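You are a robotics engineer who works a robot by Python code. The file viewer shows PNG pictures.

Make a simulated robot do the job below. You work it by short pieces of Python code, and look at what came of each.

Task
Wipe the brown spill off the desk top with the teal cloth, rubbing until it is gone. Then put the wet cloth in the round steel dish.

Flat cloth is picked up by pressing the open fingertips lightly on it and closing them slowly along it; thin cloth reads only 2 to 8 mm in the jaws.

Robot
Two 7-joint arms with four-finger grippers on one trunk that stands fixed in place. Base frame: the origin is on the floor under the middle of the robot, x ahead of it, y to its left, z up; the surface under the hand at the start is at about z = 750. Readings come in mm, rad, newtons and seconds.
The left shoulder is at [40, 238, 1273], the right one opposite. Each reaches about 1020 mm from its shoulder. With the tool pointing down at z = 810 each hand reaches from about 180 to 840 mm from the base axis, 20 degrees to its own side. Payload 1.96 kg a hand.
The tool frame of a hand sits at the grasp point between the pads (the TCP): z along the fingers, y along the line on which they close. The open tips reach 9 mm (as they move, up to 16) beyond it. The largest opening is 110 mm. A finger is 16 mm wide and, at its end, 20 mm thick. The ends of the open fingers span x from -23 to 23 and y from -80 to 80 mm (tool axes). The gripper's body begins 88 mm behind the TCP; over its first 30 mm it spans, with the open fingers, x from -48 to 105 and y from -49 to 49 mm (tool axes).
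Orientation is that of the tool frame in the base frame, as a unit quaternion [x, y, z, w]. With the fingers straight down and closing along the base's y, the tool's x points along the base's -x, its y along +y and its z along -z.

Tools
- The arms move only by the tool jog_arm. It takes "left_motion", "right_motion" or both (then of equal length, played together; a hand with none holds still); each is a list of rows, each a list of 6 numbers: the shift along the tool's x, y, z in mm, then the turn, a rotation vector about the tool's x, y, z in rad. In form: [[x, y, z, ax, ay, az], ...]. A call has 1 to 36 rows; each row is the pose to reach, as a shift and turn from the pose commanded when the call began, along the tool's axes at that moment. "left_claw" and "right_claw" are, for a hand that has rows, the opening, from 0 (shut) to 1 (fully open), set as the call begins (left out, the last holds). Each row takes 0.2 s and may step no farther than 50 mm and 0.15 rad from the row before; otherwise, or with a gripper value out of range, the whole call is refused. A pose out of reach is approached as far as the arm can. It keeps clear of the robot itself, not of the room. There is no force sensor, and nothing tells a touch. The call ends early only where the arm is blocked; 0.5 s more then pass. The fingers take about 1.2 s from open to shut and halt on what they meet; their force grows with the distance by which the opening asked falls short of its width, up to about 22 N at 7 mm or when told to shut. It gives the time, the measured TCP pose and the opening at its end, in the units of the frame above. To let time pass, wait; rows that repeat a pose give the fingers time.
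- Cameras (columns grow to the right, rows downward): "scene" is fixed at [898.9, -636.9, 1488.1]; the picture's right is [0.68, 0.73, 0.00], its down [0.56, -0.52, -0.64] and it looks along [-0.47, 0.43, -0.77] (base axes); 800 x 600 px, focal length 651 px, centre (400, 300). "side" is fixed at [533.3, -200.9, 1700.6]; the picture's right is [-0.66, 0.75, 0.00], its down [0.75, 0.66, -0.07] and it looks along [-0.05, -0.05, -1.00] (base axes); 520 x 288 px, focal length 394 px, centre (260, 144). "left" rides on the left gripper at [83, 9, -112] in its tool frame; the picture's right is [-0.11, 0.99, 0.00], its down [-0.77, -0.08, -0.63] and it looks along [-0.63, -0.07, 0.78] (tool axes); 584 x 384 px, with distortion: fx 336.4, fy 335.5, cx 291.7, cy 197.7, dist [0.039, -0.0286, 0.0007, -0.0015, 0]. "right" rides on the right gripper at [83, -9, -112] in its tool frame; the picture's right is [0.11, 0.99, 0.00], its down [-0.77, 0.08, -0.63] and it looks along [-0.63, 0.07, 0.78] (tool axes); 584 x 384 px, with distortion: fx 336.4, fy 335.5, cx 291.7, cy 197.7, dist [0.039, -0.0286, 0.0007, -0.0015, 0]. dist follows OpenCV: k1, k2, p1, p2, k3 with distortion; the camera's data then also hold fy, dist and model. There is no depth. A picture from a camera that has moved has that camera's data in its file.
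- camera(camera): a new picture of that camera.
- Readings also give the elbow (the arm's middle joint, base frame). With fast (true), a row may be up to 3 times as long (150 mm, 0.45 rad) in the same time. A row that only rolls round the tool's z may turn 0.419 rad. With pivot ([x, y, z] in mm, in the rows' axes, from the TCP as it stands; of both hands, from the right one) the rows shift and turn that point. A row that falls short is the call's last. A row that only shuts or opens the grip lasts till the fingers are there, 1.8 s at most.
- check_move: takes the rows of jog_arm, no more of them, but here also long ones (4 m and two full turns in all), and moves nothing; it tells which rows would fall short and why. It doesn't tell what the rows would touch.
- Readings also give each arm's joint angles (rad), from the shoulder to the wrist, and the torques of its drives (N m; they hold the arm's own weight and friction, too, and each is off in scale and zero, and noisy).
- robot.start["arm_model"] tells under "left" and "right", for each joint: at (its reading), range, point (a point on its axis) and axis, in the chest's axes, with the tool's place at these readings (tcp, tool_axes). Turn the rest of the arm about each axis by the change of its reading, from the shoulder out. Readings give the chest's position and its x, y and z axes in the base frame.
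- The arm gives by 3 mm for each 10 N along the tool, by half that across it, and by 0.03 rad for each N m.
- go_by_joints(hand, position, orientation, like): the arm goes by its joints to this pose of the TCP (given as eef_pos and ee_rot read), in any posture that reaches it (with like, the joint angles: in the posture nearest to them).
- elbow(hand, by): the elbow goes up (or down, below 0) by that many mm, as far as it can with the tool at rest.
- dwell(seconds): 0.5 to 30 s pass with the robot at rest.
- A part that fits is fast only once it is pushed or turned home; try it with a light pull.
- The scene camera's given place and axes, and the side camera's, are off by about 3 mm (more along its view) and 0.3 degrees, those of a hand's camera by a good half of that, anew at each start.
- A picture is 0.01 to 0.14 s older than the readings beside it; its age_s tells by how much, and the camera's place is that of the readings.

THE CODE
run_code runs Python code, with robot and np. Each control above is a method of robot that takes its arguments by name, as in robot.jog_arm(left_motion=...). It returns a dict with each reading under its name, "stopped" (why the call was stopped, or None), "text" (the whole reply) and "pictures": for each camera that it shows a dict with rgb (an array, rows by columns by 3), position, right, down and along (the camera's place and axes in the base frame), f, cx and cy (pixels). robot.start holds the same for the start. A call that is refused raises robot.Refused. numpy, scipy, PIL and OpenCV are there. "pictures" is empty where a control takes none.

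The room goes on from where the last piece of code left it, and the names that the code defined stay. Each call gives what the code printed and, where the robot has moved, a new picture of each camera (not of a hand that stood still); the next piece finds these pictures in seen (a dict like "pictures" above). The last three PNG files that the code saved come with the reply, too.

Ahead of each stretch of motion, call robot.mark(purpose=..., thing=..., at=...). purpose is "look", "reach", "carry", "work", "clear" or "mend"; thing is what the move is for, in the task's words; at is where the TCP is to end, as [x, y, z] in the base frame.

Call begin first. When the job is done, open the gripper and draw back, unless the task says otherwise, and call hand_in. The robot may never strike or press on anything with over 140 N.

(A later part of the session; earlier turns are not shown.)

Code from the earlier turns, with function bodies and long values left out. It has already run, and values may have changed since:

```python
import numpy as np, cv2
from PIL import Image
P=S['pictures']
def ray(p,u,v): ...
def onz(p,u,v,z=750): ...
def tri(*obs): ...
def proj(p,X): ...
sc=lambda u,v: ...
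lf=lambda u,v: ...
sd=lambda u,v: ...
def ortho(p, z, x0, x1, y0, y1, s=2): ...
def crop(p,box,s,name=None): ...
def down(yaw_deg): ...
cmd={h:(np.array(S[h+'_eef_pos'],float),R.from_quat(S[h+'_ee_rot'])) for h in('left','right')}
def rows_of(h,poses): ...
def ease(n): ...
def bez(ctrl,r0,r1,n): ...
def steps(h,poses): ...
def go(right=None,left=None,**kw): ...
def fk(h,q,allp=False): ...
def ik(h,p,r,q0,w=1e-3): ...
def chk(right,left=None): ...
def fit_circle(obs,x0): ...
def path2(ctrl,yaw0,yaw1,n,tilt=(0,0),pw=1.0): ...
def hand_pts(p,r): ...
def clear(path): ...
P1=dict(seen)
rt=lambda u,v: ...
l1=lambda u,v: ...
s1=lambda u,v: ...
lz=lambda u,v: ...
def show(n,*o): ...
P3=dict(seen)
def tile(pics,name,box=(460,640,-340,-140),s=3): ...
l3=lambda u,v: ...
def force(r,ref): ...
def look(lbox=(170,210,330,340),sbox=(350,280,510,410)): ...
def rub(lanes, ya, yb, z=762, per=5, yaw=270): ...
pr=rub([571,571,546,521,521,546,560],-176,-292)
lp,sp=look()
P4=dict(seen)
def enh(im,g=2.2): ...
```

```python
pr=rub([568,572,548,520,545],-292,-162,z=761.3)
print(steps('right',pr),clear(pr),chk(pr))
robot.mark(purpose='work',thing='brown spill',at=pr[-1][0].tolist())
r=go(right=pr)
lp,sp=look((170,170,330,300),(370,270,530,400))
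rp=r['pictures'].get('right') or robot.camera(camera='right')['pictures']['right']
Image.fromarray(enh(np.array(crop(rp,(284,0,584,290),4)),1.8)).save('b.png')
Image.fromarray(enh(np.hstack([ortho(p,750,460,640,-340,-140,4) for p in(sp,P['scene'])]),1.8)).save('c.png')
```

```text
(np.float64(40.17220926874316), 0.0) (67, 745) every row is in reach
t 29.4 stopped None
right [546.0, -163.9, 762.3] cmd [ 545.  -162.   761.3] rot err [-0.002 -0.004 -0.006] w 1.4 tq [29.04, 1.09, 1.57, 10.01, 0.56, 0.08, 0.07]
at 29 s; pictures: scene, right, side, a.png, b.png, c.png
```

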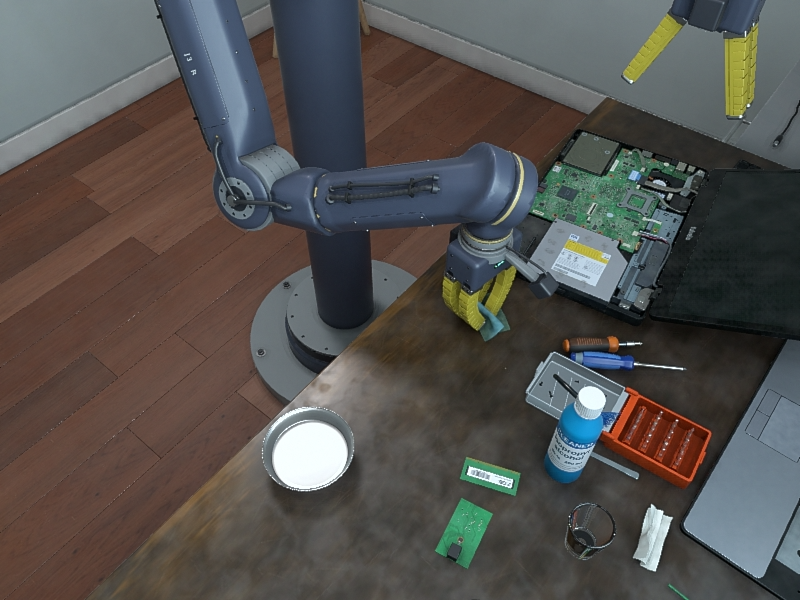

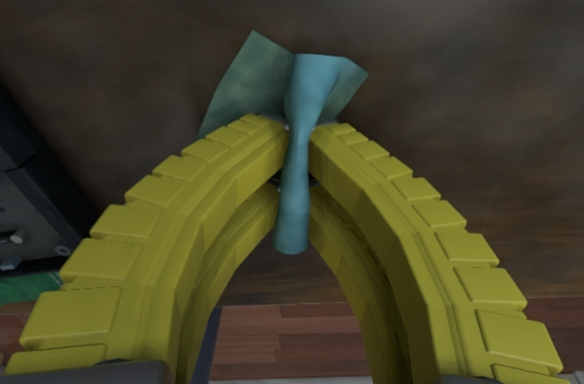

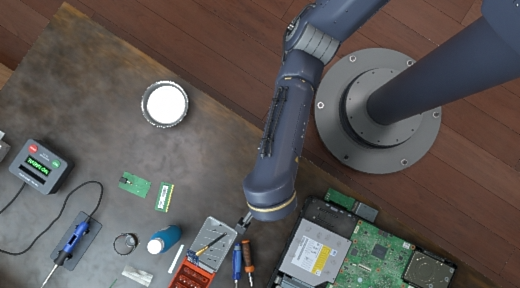

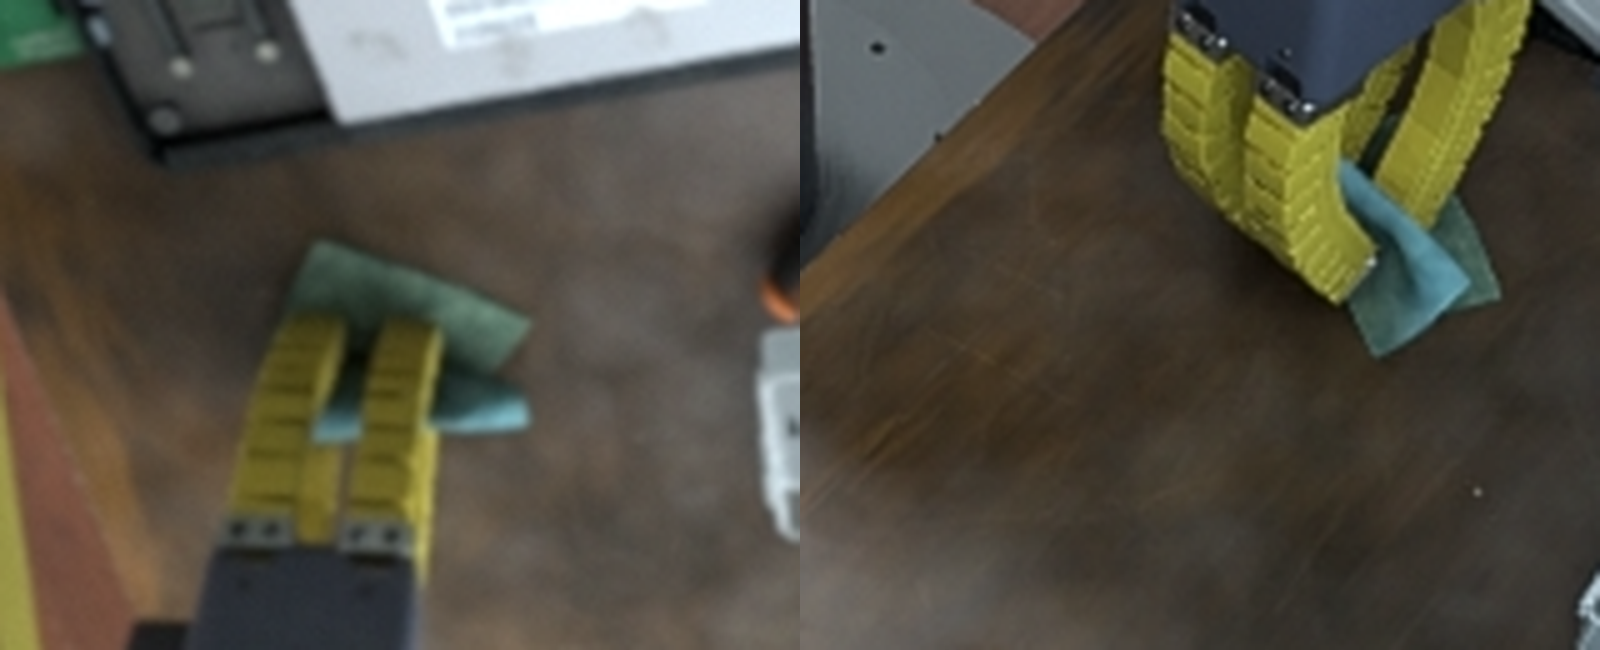

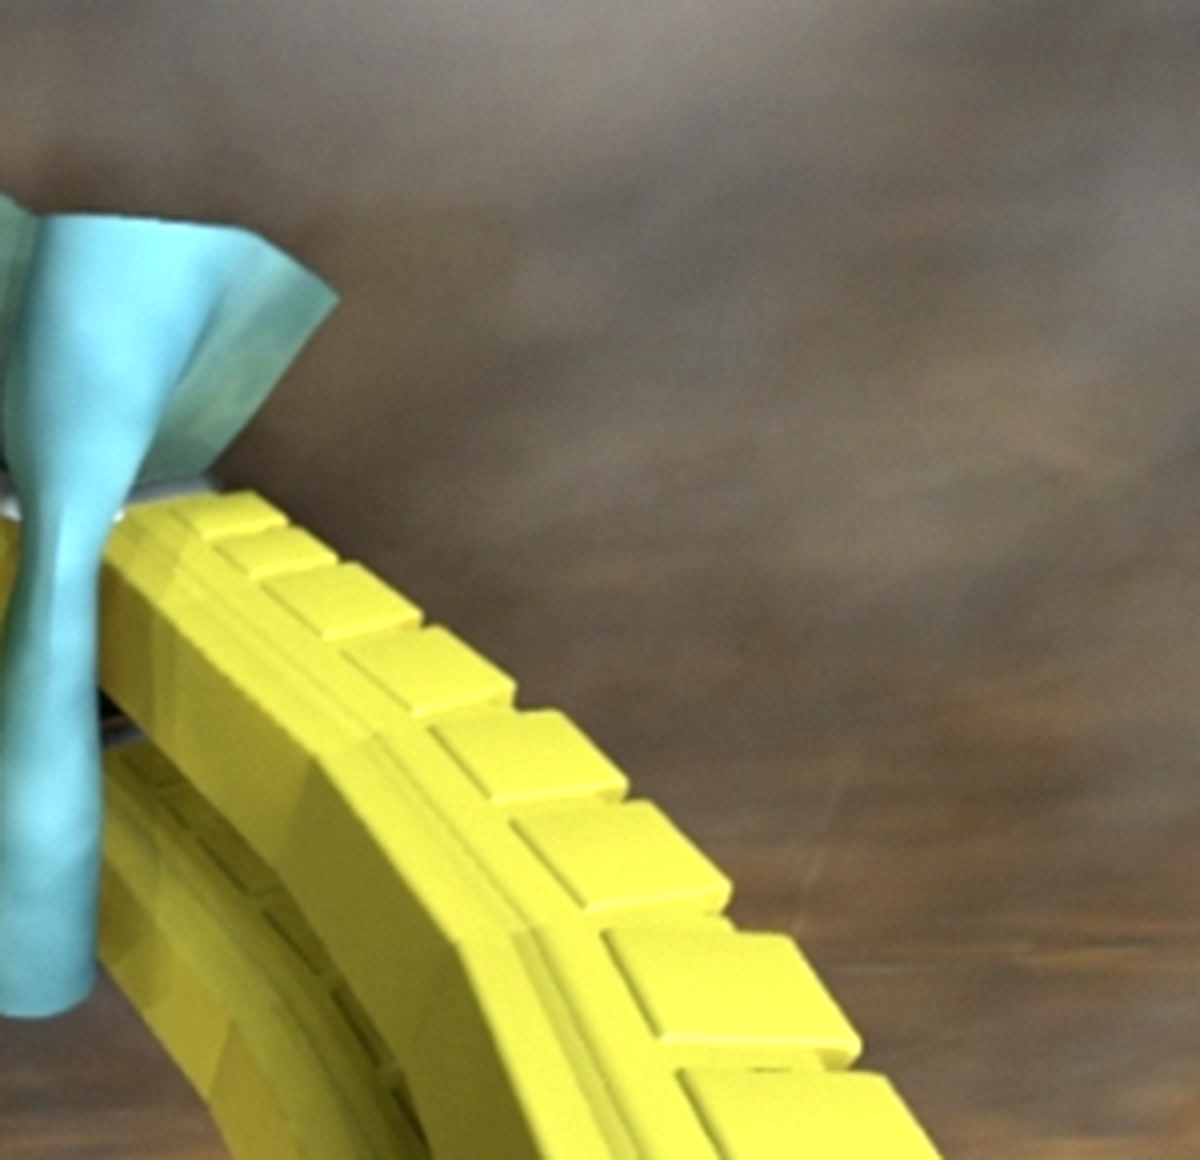

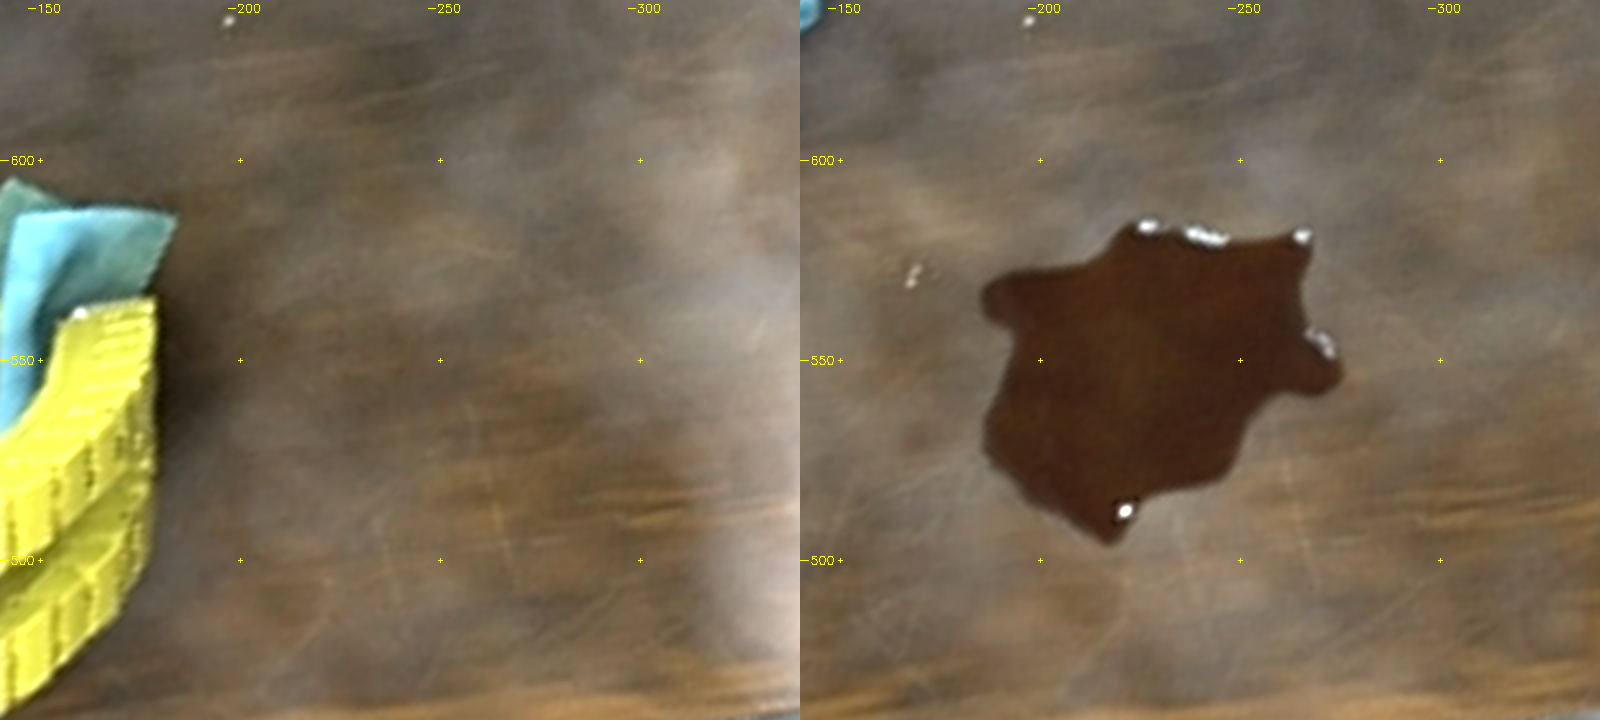

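```python
pc=cmd['right'][0]
pr=bez([pc,pc+[0,-2,110],[548,-230,868],[552,-380,866],[552,-474,862]],down(270),down(270),15)
print(np.array([p for p,_ in pr]).round())
tx=chk(pr+[(np.array(p,float),down(270)) for p in [[552,-474,780],[552,-474,870]]]);print(steps('right',pr),clear(pr),tx)
if tx.startswith('every'):
    robot.mark(purpose='carry',thing='wet cloth',at=[552,-474,862])
    r=go(right=pr); print(r['right_joint angles'])
    lp,sp=look((180,220,340,380),(230,350,390,510))
    Image.fromarray(enh(np.hstack([ortho(p,750,460,640,-340,-100,3) for p in(sp,P['scene'])]),1.8)).save('b.png')
    Image.fromarray(enh(np.hstack([ortho(p,750,460,640,-340,-100,3) for p in(lp,P['left'])]),1.3)).save('c.png')
```

```text
[[ 545. -162.  766.]
 [ 545. -163.  778.]
 [ 545. -166.  798.]
 [ 546. -177.  822.]
 [ 546. -200.  843.]
 [ 547. -232.  856.]
 [ 549. -269.  862.]
 [ 549. -307.  865.]
 [ 550. -344.  865.]
 [ 551. -379.  865.]
 [ 552. -411.  864.]
 [ 552. -437.  863.]
 [ 552. -457.  863.]
 [ 552. -470.  862.]
 [ 552. -474.  862.]]
(np.float64(38.05689737628077), 0.0) (93, 750) every row is in reach
t 32.8 stopped None
right [550.2, -474.3, 863.7] cmd [ 552. -474.  862.] rot err [ 0.002 -0.    -0.006] w 0.3 tq [32.41, 14.08, 4.99, 9.87, 0.03, 0.09, 0.08]
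[0.468, 0.661, -0.143, 1.632, 2.775, 2.641, -0.927]
at 34 s; pictures: scene, right, side, a.png, b.png, c.png
```

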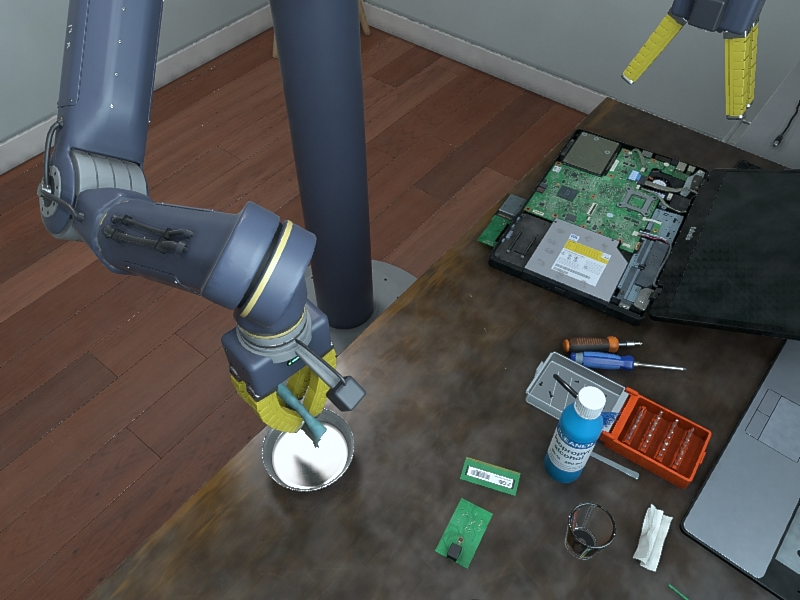

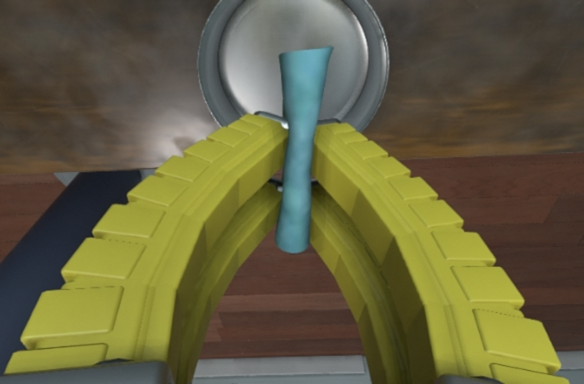

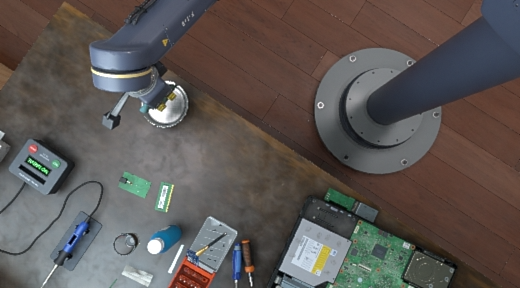

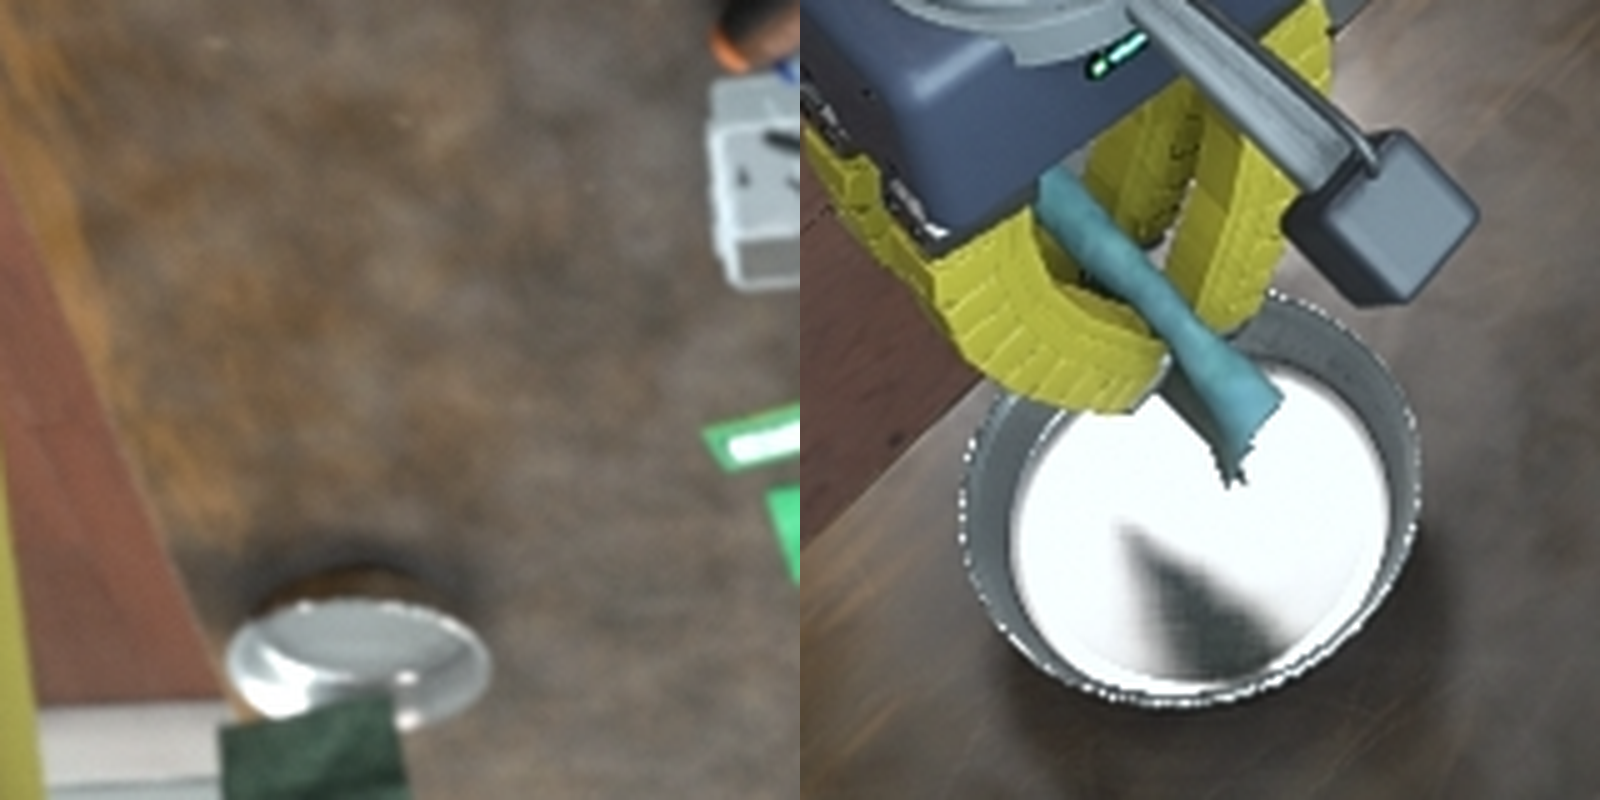

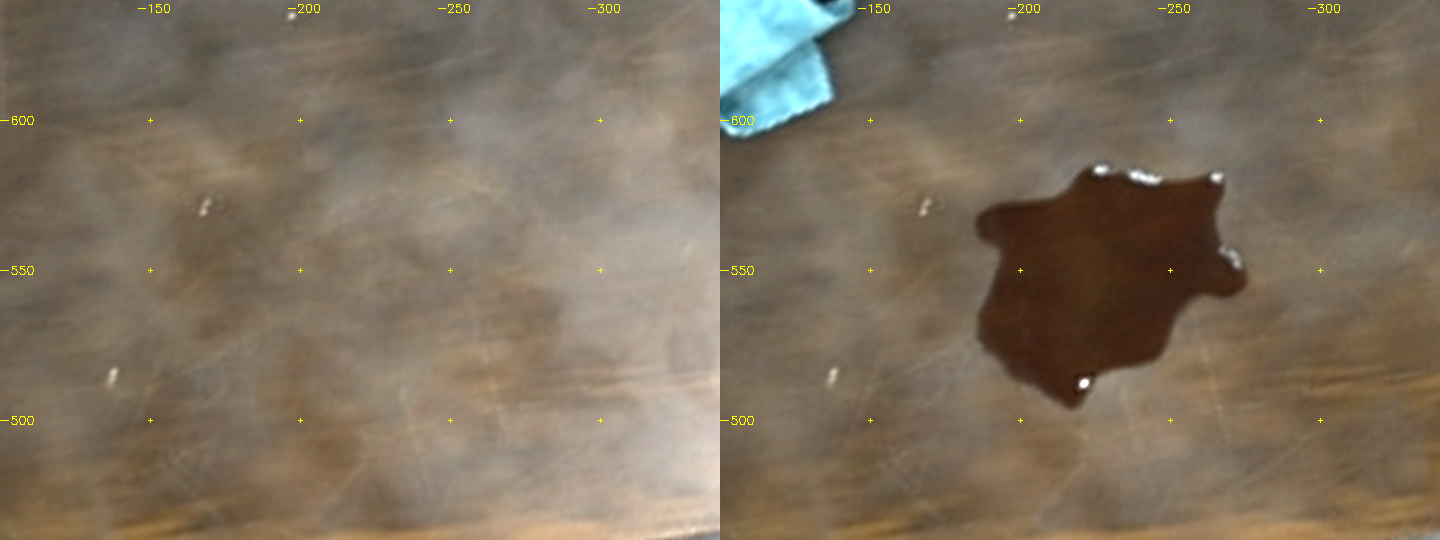

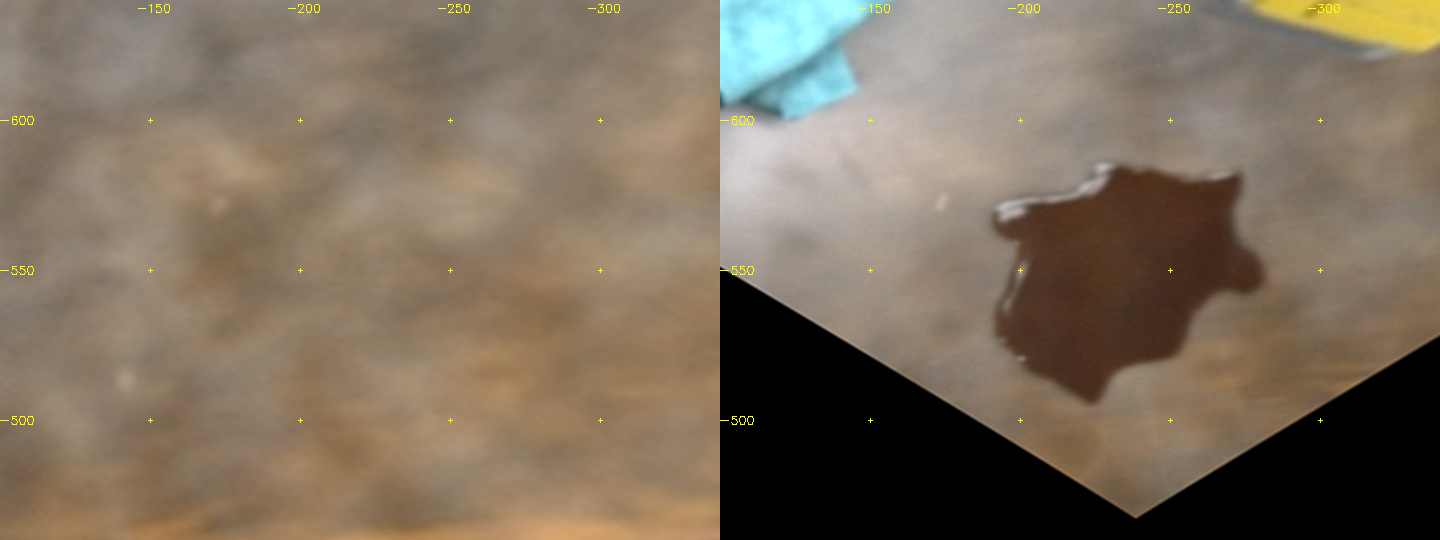

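```python
P5=dict(seen);P5['left']=lp
ims=[robot.camera(camera='scene')['pictures']['scene']['rgb'].astype(float) for _ in range(5)]
av=dict(sp); av['rgb']=np.mean(ims,0).astype(np.float32)
s0=dict(P['scene']); s0['rgb']=((P['scene']['rgb'].astype(float)+P1['scene']['rgb'])/2).astype(np.float32)
bx=(380,270,520,410)
a=av['rgb'][bx[1]:bx[3],bx[0]:bx[2]]; b=P['scene']['rgb'][bx[1]:bx[3],bx[0]:bx[2]].astype(np.float32)
d=cv2.GaussianBlur(a-b,(0,0),0.7); d=d-cv2.medianBlur(np.clip(d+128,0,255).astype(np.uint8),41).astype(float)+128
out=np.hstack([np.clip((a-30)*3.5,0,255),np.clip(128+d*8,0,255)]).astype(np.uint8)
Image.fromarray(out).resize((280*6,140*6),Image.BICUBIC).save('a.png')
def ony(p,u,v,y):
    o,d=ray(p,u,v); return (o+d*(y-o[1])/d[1]).round(1)
print(ony(lp,180+222/5,220+728/5,-472),ony(lp,180+393/5,220+697/5,-472))
print('dish',fit_circle([(P5['scene'],[(262,451),(354,446),(305,491)]),(P5['right'],[(198,62),(389,66),(215,120),(370,122)]),(lp,[(180+226/5,220+663/5),(180+492/5,220+665/5),(180+355/5,220+597/5)])],[565,-478,780,55]))
crop(lp,(190,310,310,384),8,'b.png')
crop(P5['side'],(110,60,200,140),10,'c.png')
```

```text
[ 508.3 -472.   809.1] [ 576.  -472.   794.9]
dish (array([ 561.5, -474.1,  780.7,   54.5]), np.float64(1.8))
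at 34 s; pictures: a.png, b.png, c.png
```

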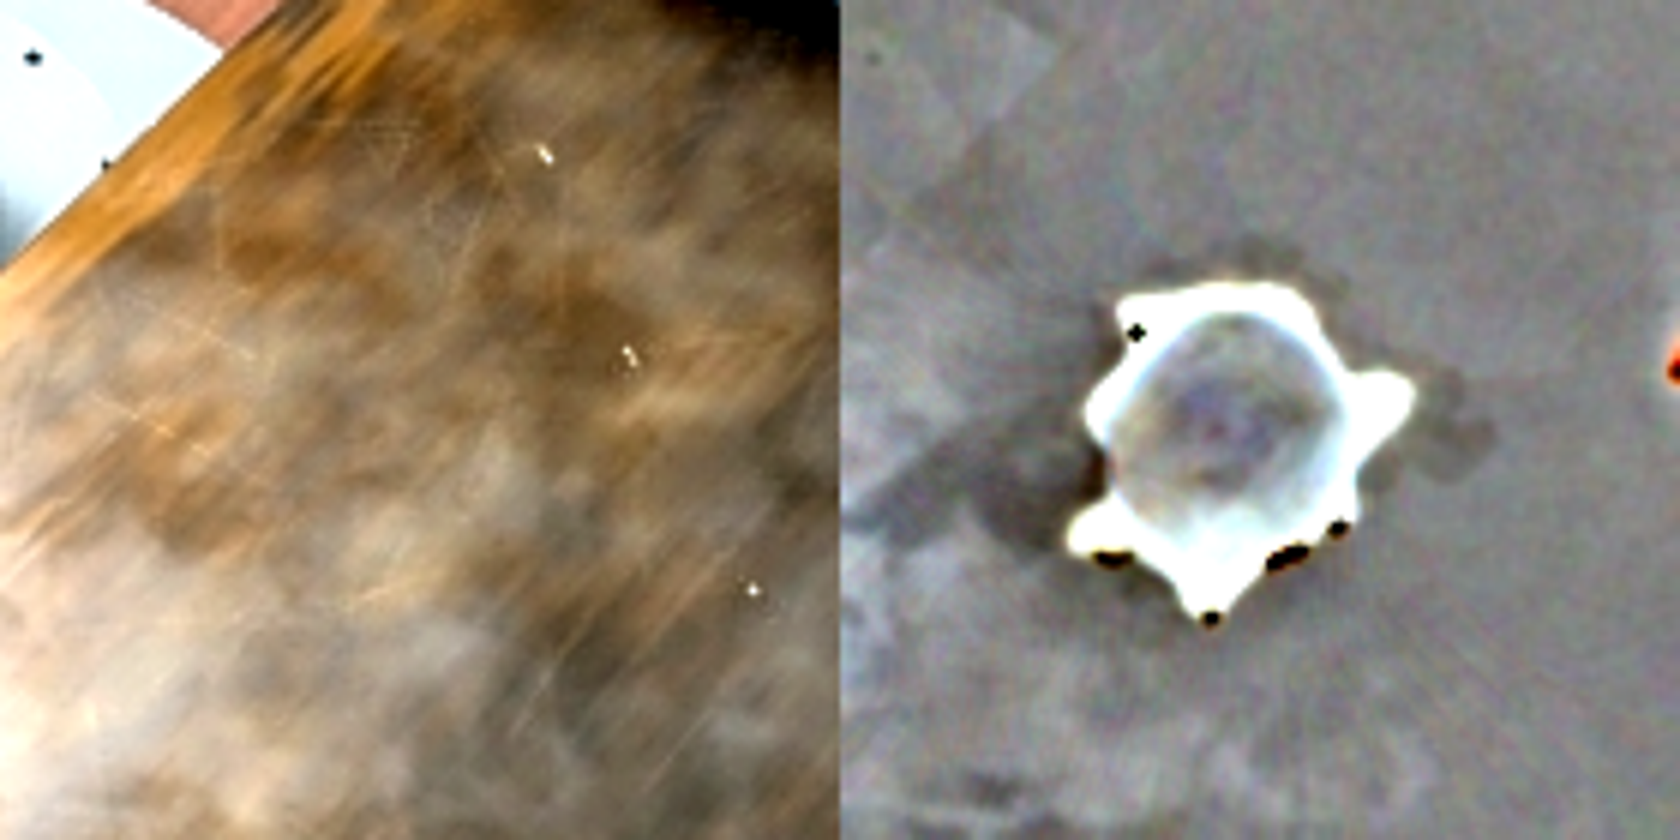

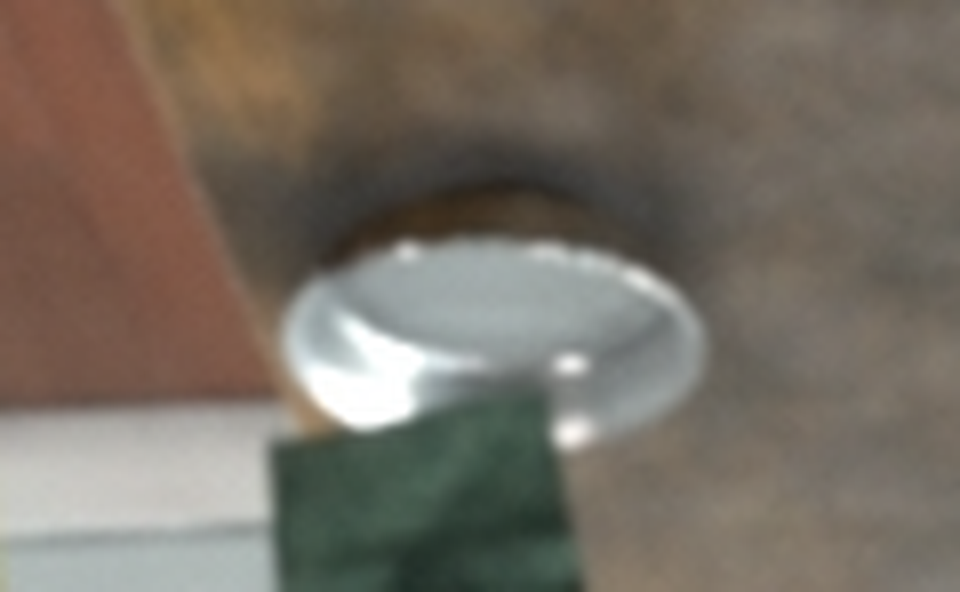

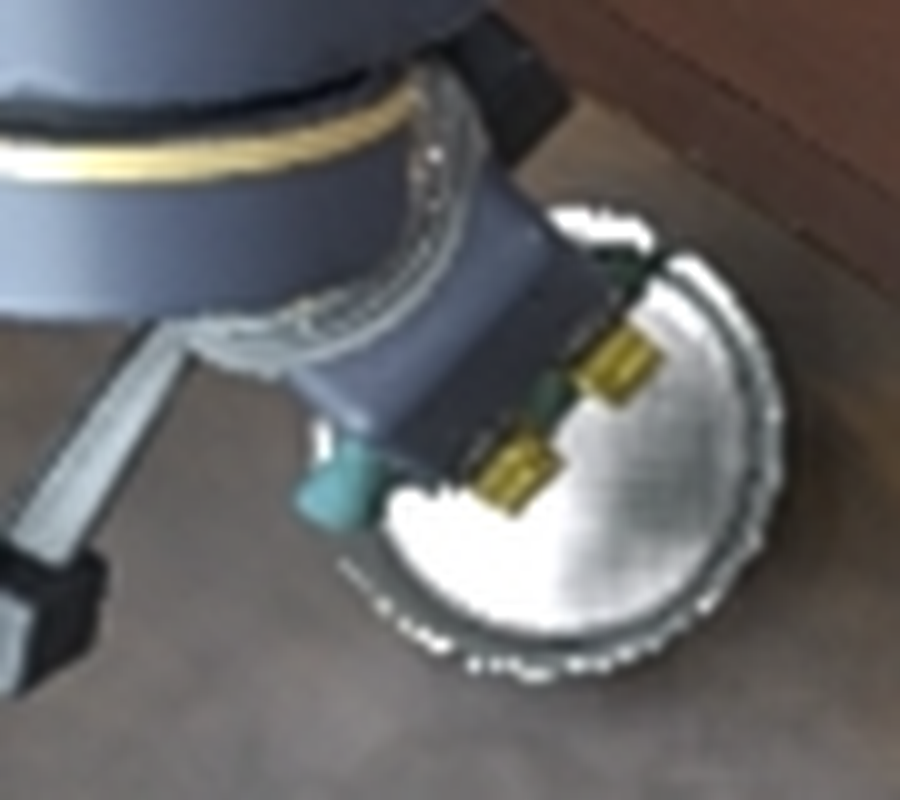

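```python
def ratio(a,b,sig=0.8):
    a=cv2.GaussianBlur(a.astype(np.float32),(0,0),sig); b=cv2.GaussianBlur(b.astype(np.float32),(0,0),sig)
    return np.log(a+1)-np.log(b+1)
refs=[P['scene']['rgb'],P1['scene']['rgb']]
outs=[]
for ref in refs:
    L=ratio(av['rgb'],ref); q=dict(av); 
    row=[]
    for im in (128+L.mean(2,keepdims=True).repeat(3,2)*1000-np.median(L[300:380,490:510])*1000, 128+((L[...,2]-L[...,0])[...,None].repeat(3,2)-np.median((L[...,2]-L[...,0])[300:380,490:510]))*1500):
        q['rgb']=np.clip(im,0,255).astype(np.uint8); row.append(ortho(q,750,460,640,-340,-120,3))
    outs.append(np.hstack(row))
    for name,X in(('spot',[582,-193,750]),('beside',[605,-190,750]),('south',[530,-278,750]),('south2',[570,-295,750])):
        u,v=proj(av,X)[0].round().astype(int); print(name,L[v-1:v+2,u-1:u+2].mean((0,1)).round(3),av['rgb'][v-1:v+2,u-1:u+2].mean((0,1)).round(1))
Image.fromarray(np.vstack(outs)).save('a.png')
```

```text
spot [-0.027 -0.037 -0.061] [69.3 61.9 50.2]
beside [0.    0.012 0.017] [65.7 59.9 52. ]
south [0.17  0.204 0.297] [75.2 64.5 52.2]
south2 [0.313 0.362 0.462] [83.4 78.6 72.2]
spot [0.06  0.055 0.053] [69.3 61.9 50.2]
beside [0.075 0.097 0.124] [65.7 59.9 52. ]
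south [0.006 0.013 0.02 ] [75.2 64.5 52.2]
south2 [-0.004  0.005  0.021] [83.4 78.6 72.2]
at 34 s; pictures: a.png
```

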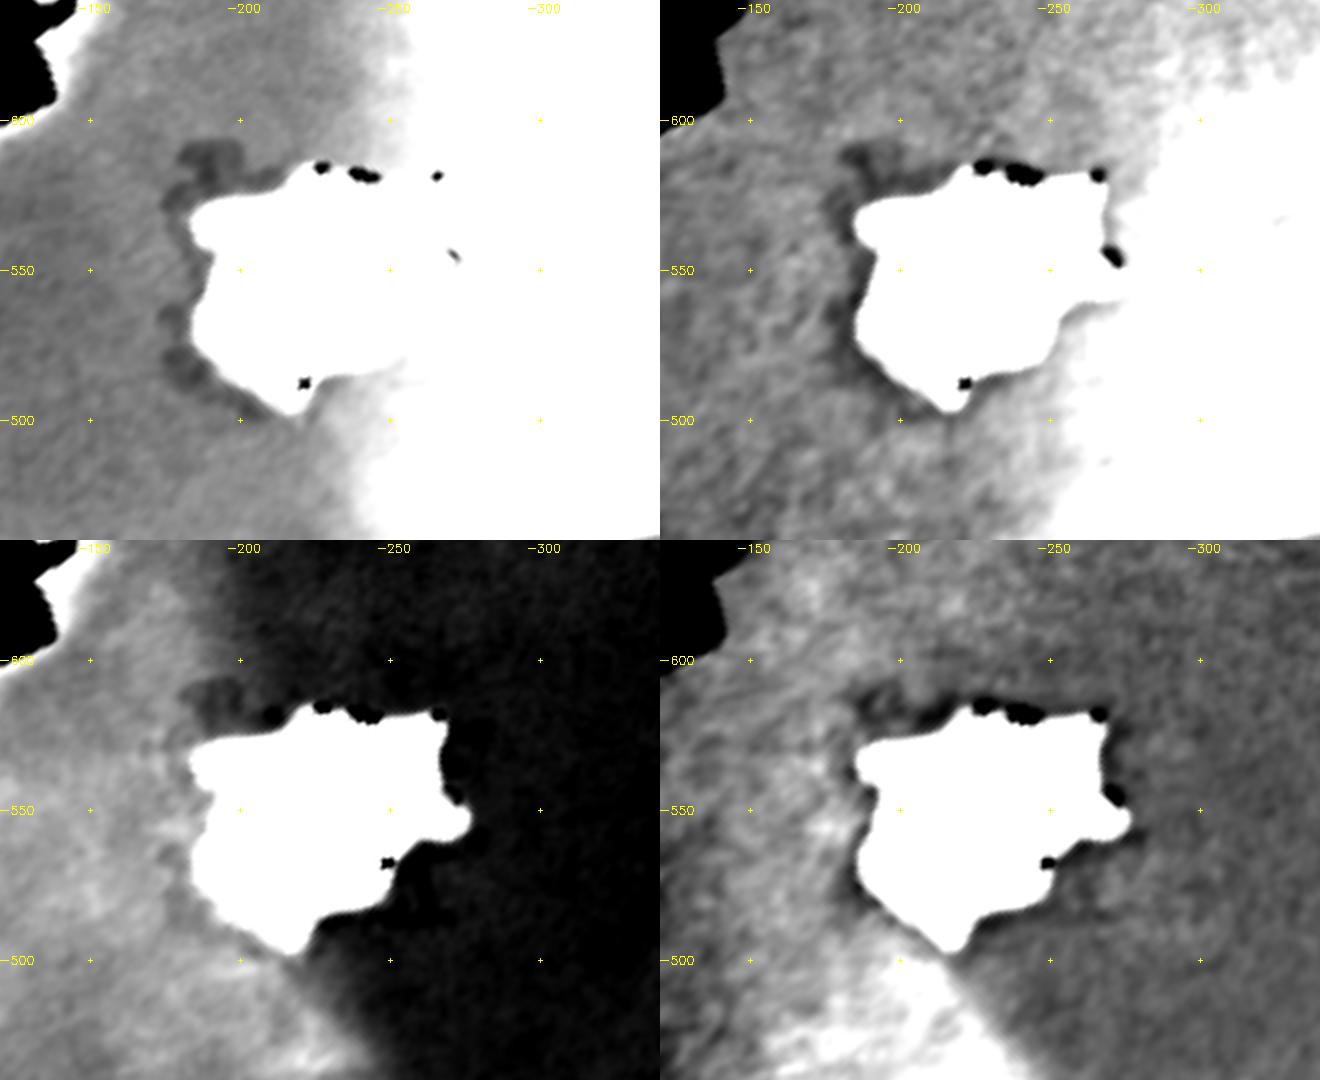

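```python
def rel(img,ref,gain=1200):
    L=ratio(img,ref,0.7).mean(2); q=dict(av); 
    u,v=proj(av,[605,-190,750])[0].round().astype(int); base=np.median(L[v-2:v+3,u-2:u+3])
    q['rgb']=np.clip(128+(L-base)[...,None].repeat(3,2)*gain,0,255).astype(np.uint8); return ortho(q,750,490,630,-260,-140,4)
Image.fromarray(np.hstack([rel(x,P['scene']['rgb']) for x in (P3['scene']['rgb'],P4['scene']['rgb'],av['rgb'])])).save('a.png')
def st(p):
    o=ortho(p,750,540,620,-240,-160,7).astype(float); m=np.median(o[60:200,300:500].reshape(-1,3),0)
    return np.clip(128+(o/m-1)*450,0,255).astype(np.uint8)
Image.fromarray(np.hstack([st(P4['right']),st(rp),st(P1['right'])])).save('b.png')
```

```text
code26:9: RuntimeWarning: divide by zero encountered in divide
  return np.clip(128+(o/m-1)*450,0,255).astype(np.uint8)
code26:9: RuntimeWarning: invalid value encountered in divide
  return np.clip(128+(o/m-1)*450,0,255).astype(np.uint8)
code26:9: RuntimeWarning: invalid value encountered in cast
  return np.clip(128+(o/m-1)*450,0,255).astype(np.uint8)
at 34 s; pictures: a.png, b.png
```

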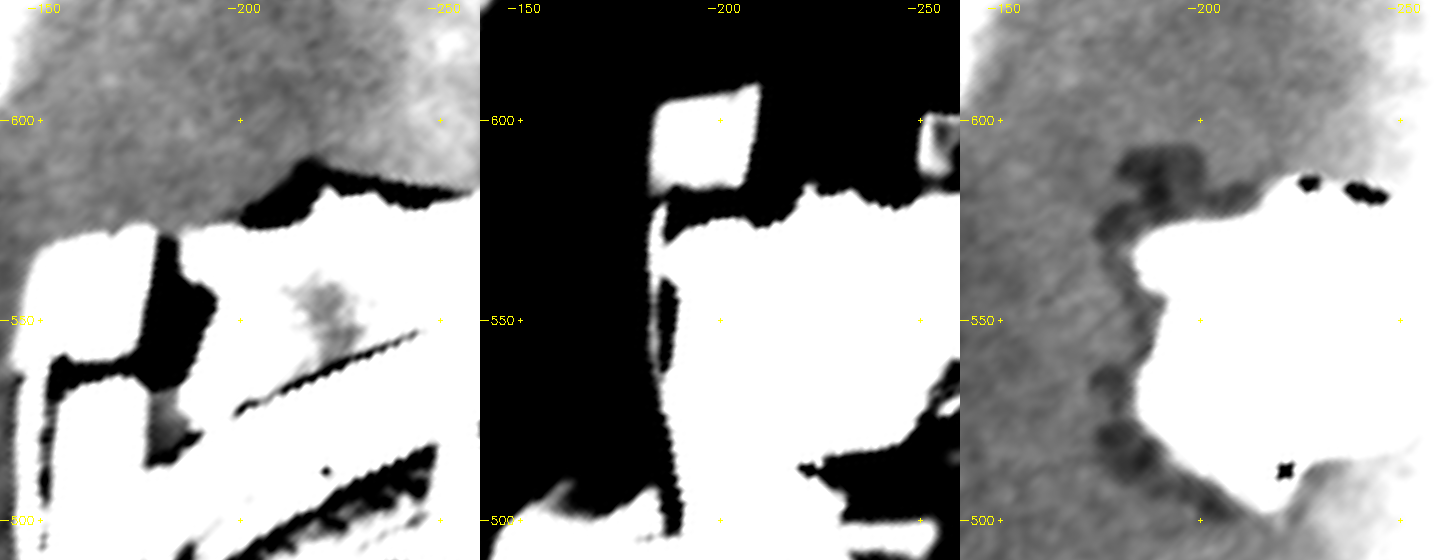

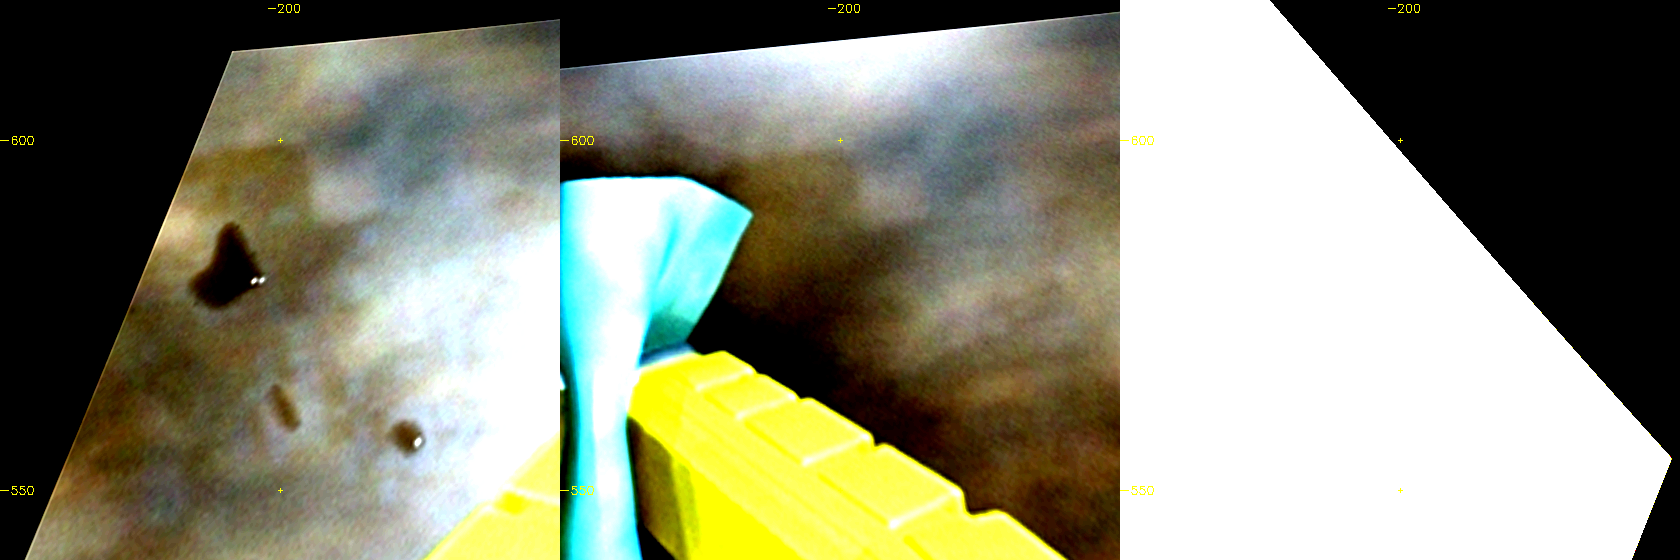

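```python
def samp(p,x0,x1,y0,y1):
    X,Y=np.meshgrid(np.linspace(x0,x1,12),np.linspace(y0,y1,12))
    uv=proj(p,np.stack([X.ravel(),Y.ravel(),np.full(X.size,750.)],1)).astype(np.float32)
    return cv2.remap(p['rgb'].astype(np.float32),uv[:,:1],uv[:,1:],cv2.INTER_LINEAR).reshape(-1,3).mean(0)
for n,p in(('before',P4['right']),('after',rp)):
    print(n,'edge x',np.log(samp(p,594,596.5,-201,-192)/samp(p,600,602.5,-201,-192)).round(3),'edge y',np.log(samp(p,589,595,-202.5,-200)/samp(p,589,595,-208.5,-206)).round(3))
s5=dict(rp); 
for n,p,dx,dy in(('start',P['scene'],-4,3),('P3',P3['scene'],-4,3),('now',av,-4,3)):
    print(n,'edge x',np.log(samp(p,591+dx,596+dx,-201+dy,-190+dy)/samp(p,601+dx,606+dx,-201+dy,-190+dy)).round(3))
print('film',np.log(samp(P3['right'],560,570,-225,-210)/samp(P3['right'],560,570,-188,-180)).round(2))
print('spot',np.log(samp(P4['right'],579,582,-195,-191)/samp(P4['right'],600,602.5,-201,-192)).round(2))
```

```text
before edge x [-0.065 -0.098 -0.176] edge y [-0.107 -0.139 -0.227]
after edge x [-0.102 -0.136 -0.228] edge y [-0.056 -0.078 -0.149]
start edge x [ 0.025  0.018 -0.009]
P3 edge x [ 0.023  0.009 -0.014]
now edge x [-0.01  -0.04  -0.093]
film [-0.26 -0.51 -0.88]
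spot [-0.41 -0.54 -0.74]
at 34 s; pictures: none, as the robot has not moved
```

```python
pc=cmd['right'][0]
pr=bez([pc,[568,-464,845],[564,-462,810],[557,-475,781]],down(270),down(270),9)
print(np.array([p for p,_ in pr]).round(),chk(pr))
robot.mark(purpose='carry',thing='wet cloth',at=[557,-475,781])
r=go(right=pr)
lp,sp=look((180,224,340,384),(230,350,390,510))
```

```text
[[ 554. -473.  860.]
 [ 558. -470.  854.]
 [ 561. -468.  843.]
 [ 563. -466.  830.]
 [ 563. -466.  815.]
 [ 561. -468.  802.]
 [ 559. -471.  791.]
 [ 558. -474.  783.]
 [ 557. -475.  781.]] every row is in reach
t 36.6 stopped None
right [558.4, -475.7, 781.7] cmd [ 557. -475.  781.] rot err [ 0.002 -0.002 -0.006] w 1.1 tq [30.19, 12.72, 2.37, 11.15, -0.04, 0.04, 0.13]
at 37 s; pictures: scene, right, side, a.png
```

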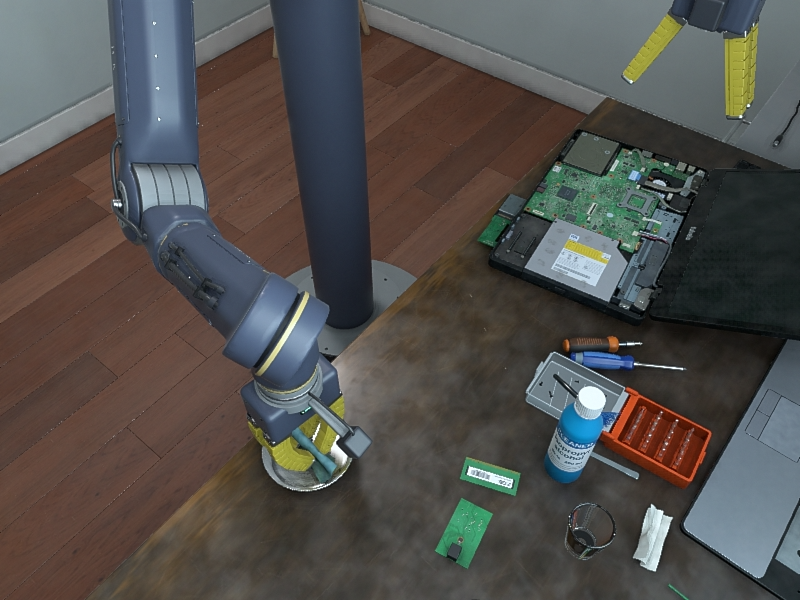

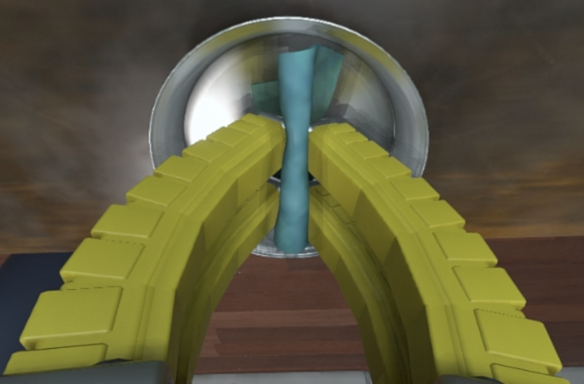

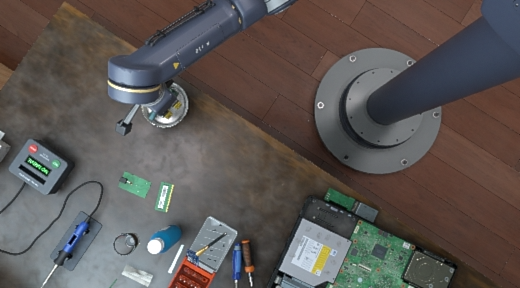

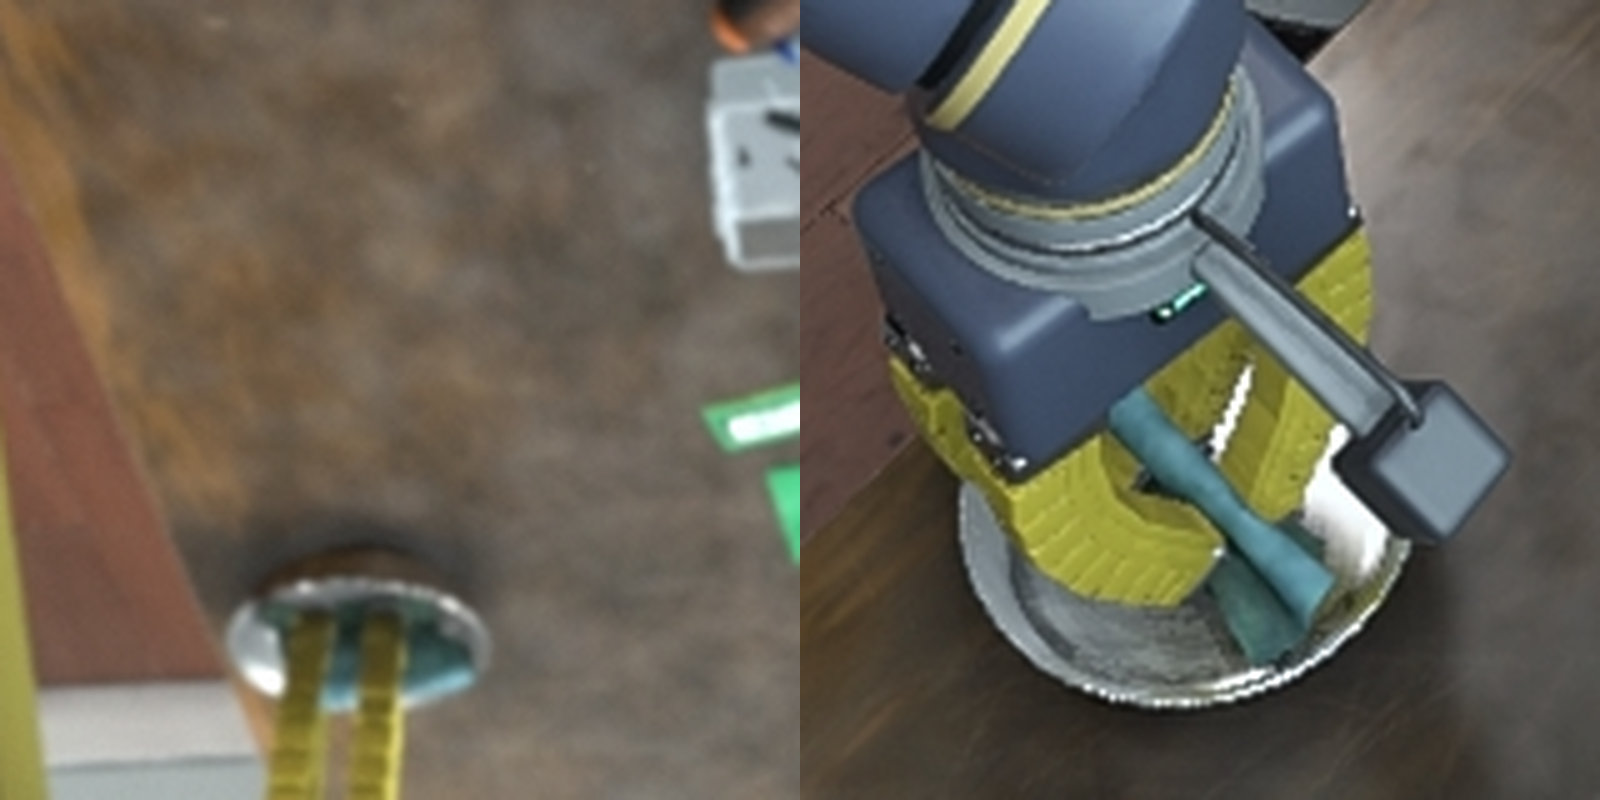

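```python
pc=cmd['right'][0]
up=bez([pc,pc+[0,0,45]],down(270),down(270),4)
end=bez([pc,pc+[0,0,70],[550,-490,890]],down(270),down(270),9)
print(chk(end))
robot.mark(purpose='clear',thing='wet cloth',at=[550,-490,890])
r=go(right=[cmd['right']],right_claw=0.3)
# first part: tips out of the dish with the small opening; the claw order lags, so open fully for the rest
r=go(right=end[:4])
r=go(right=end[4:],right_claw=1.0)
lp,sp=look((180,224,340,384),(230,350,390,510))
```

```text
every row is in reach
t 37.3 stopped None
right [558.3, -475.7, 781.6] cmd [ 557. -475.  781.] rot err [ 0.002 -0.    -0.006] w 34.7 tq [32.3, 11.8, 2.43, 12.09, 0.09, 0.03, 0.16]
t 38.6 stopped None
right [556.6, -477.5, 827.5] cmd [ 556.1 -476.9  827. ] rot err [-0.    -0.002 -0.006] w 34.7 tq [32.84, 11.95, 3.92, 10.58, 0.13, -0.02, 0.01]
t 40.0 stopped None
right [549.7, -489.4, 890.3] cmd [ 550. -490.  890.] rot err [ 0.     0.    -0.002] w 110.0 tq [31.97, 13.97, 5.22, 9.66, 0.16, 0.1, 0.04]
at 40 s; pictures: scene, right, side, a.png
```

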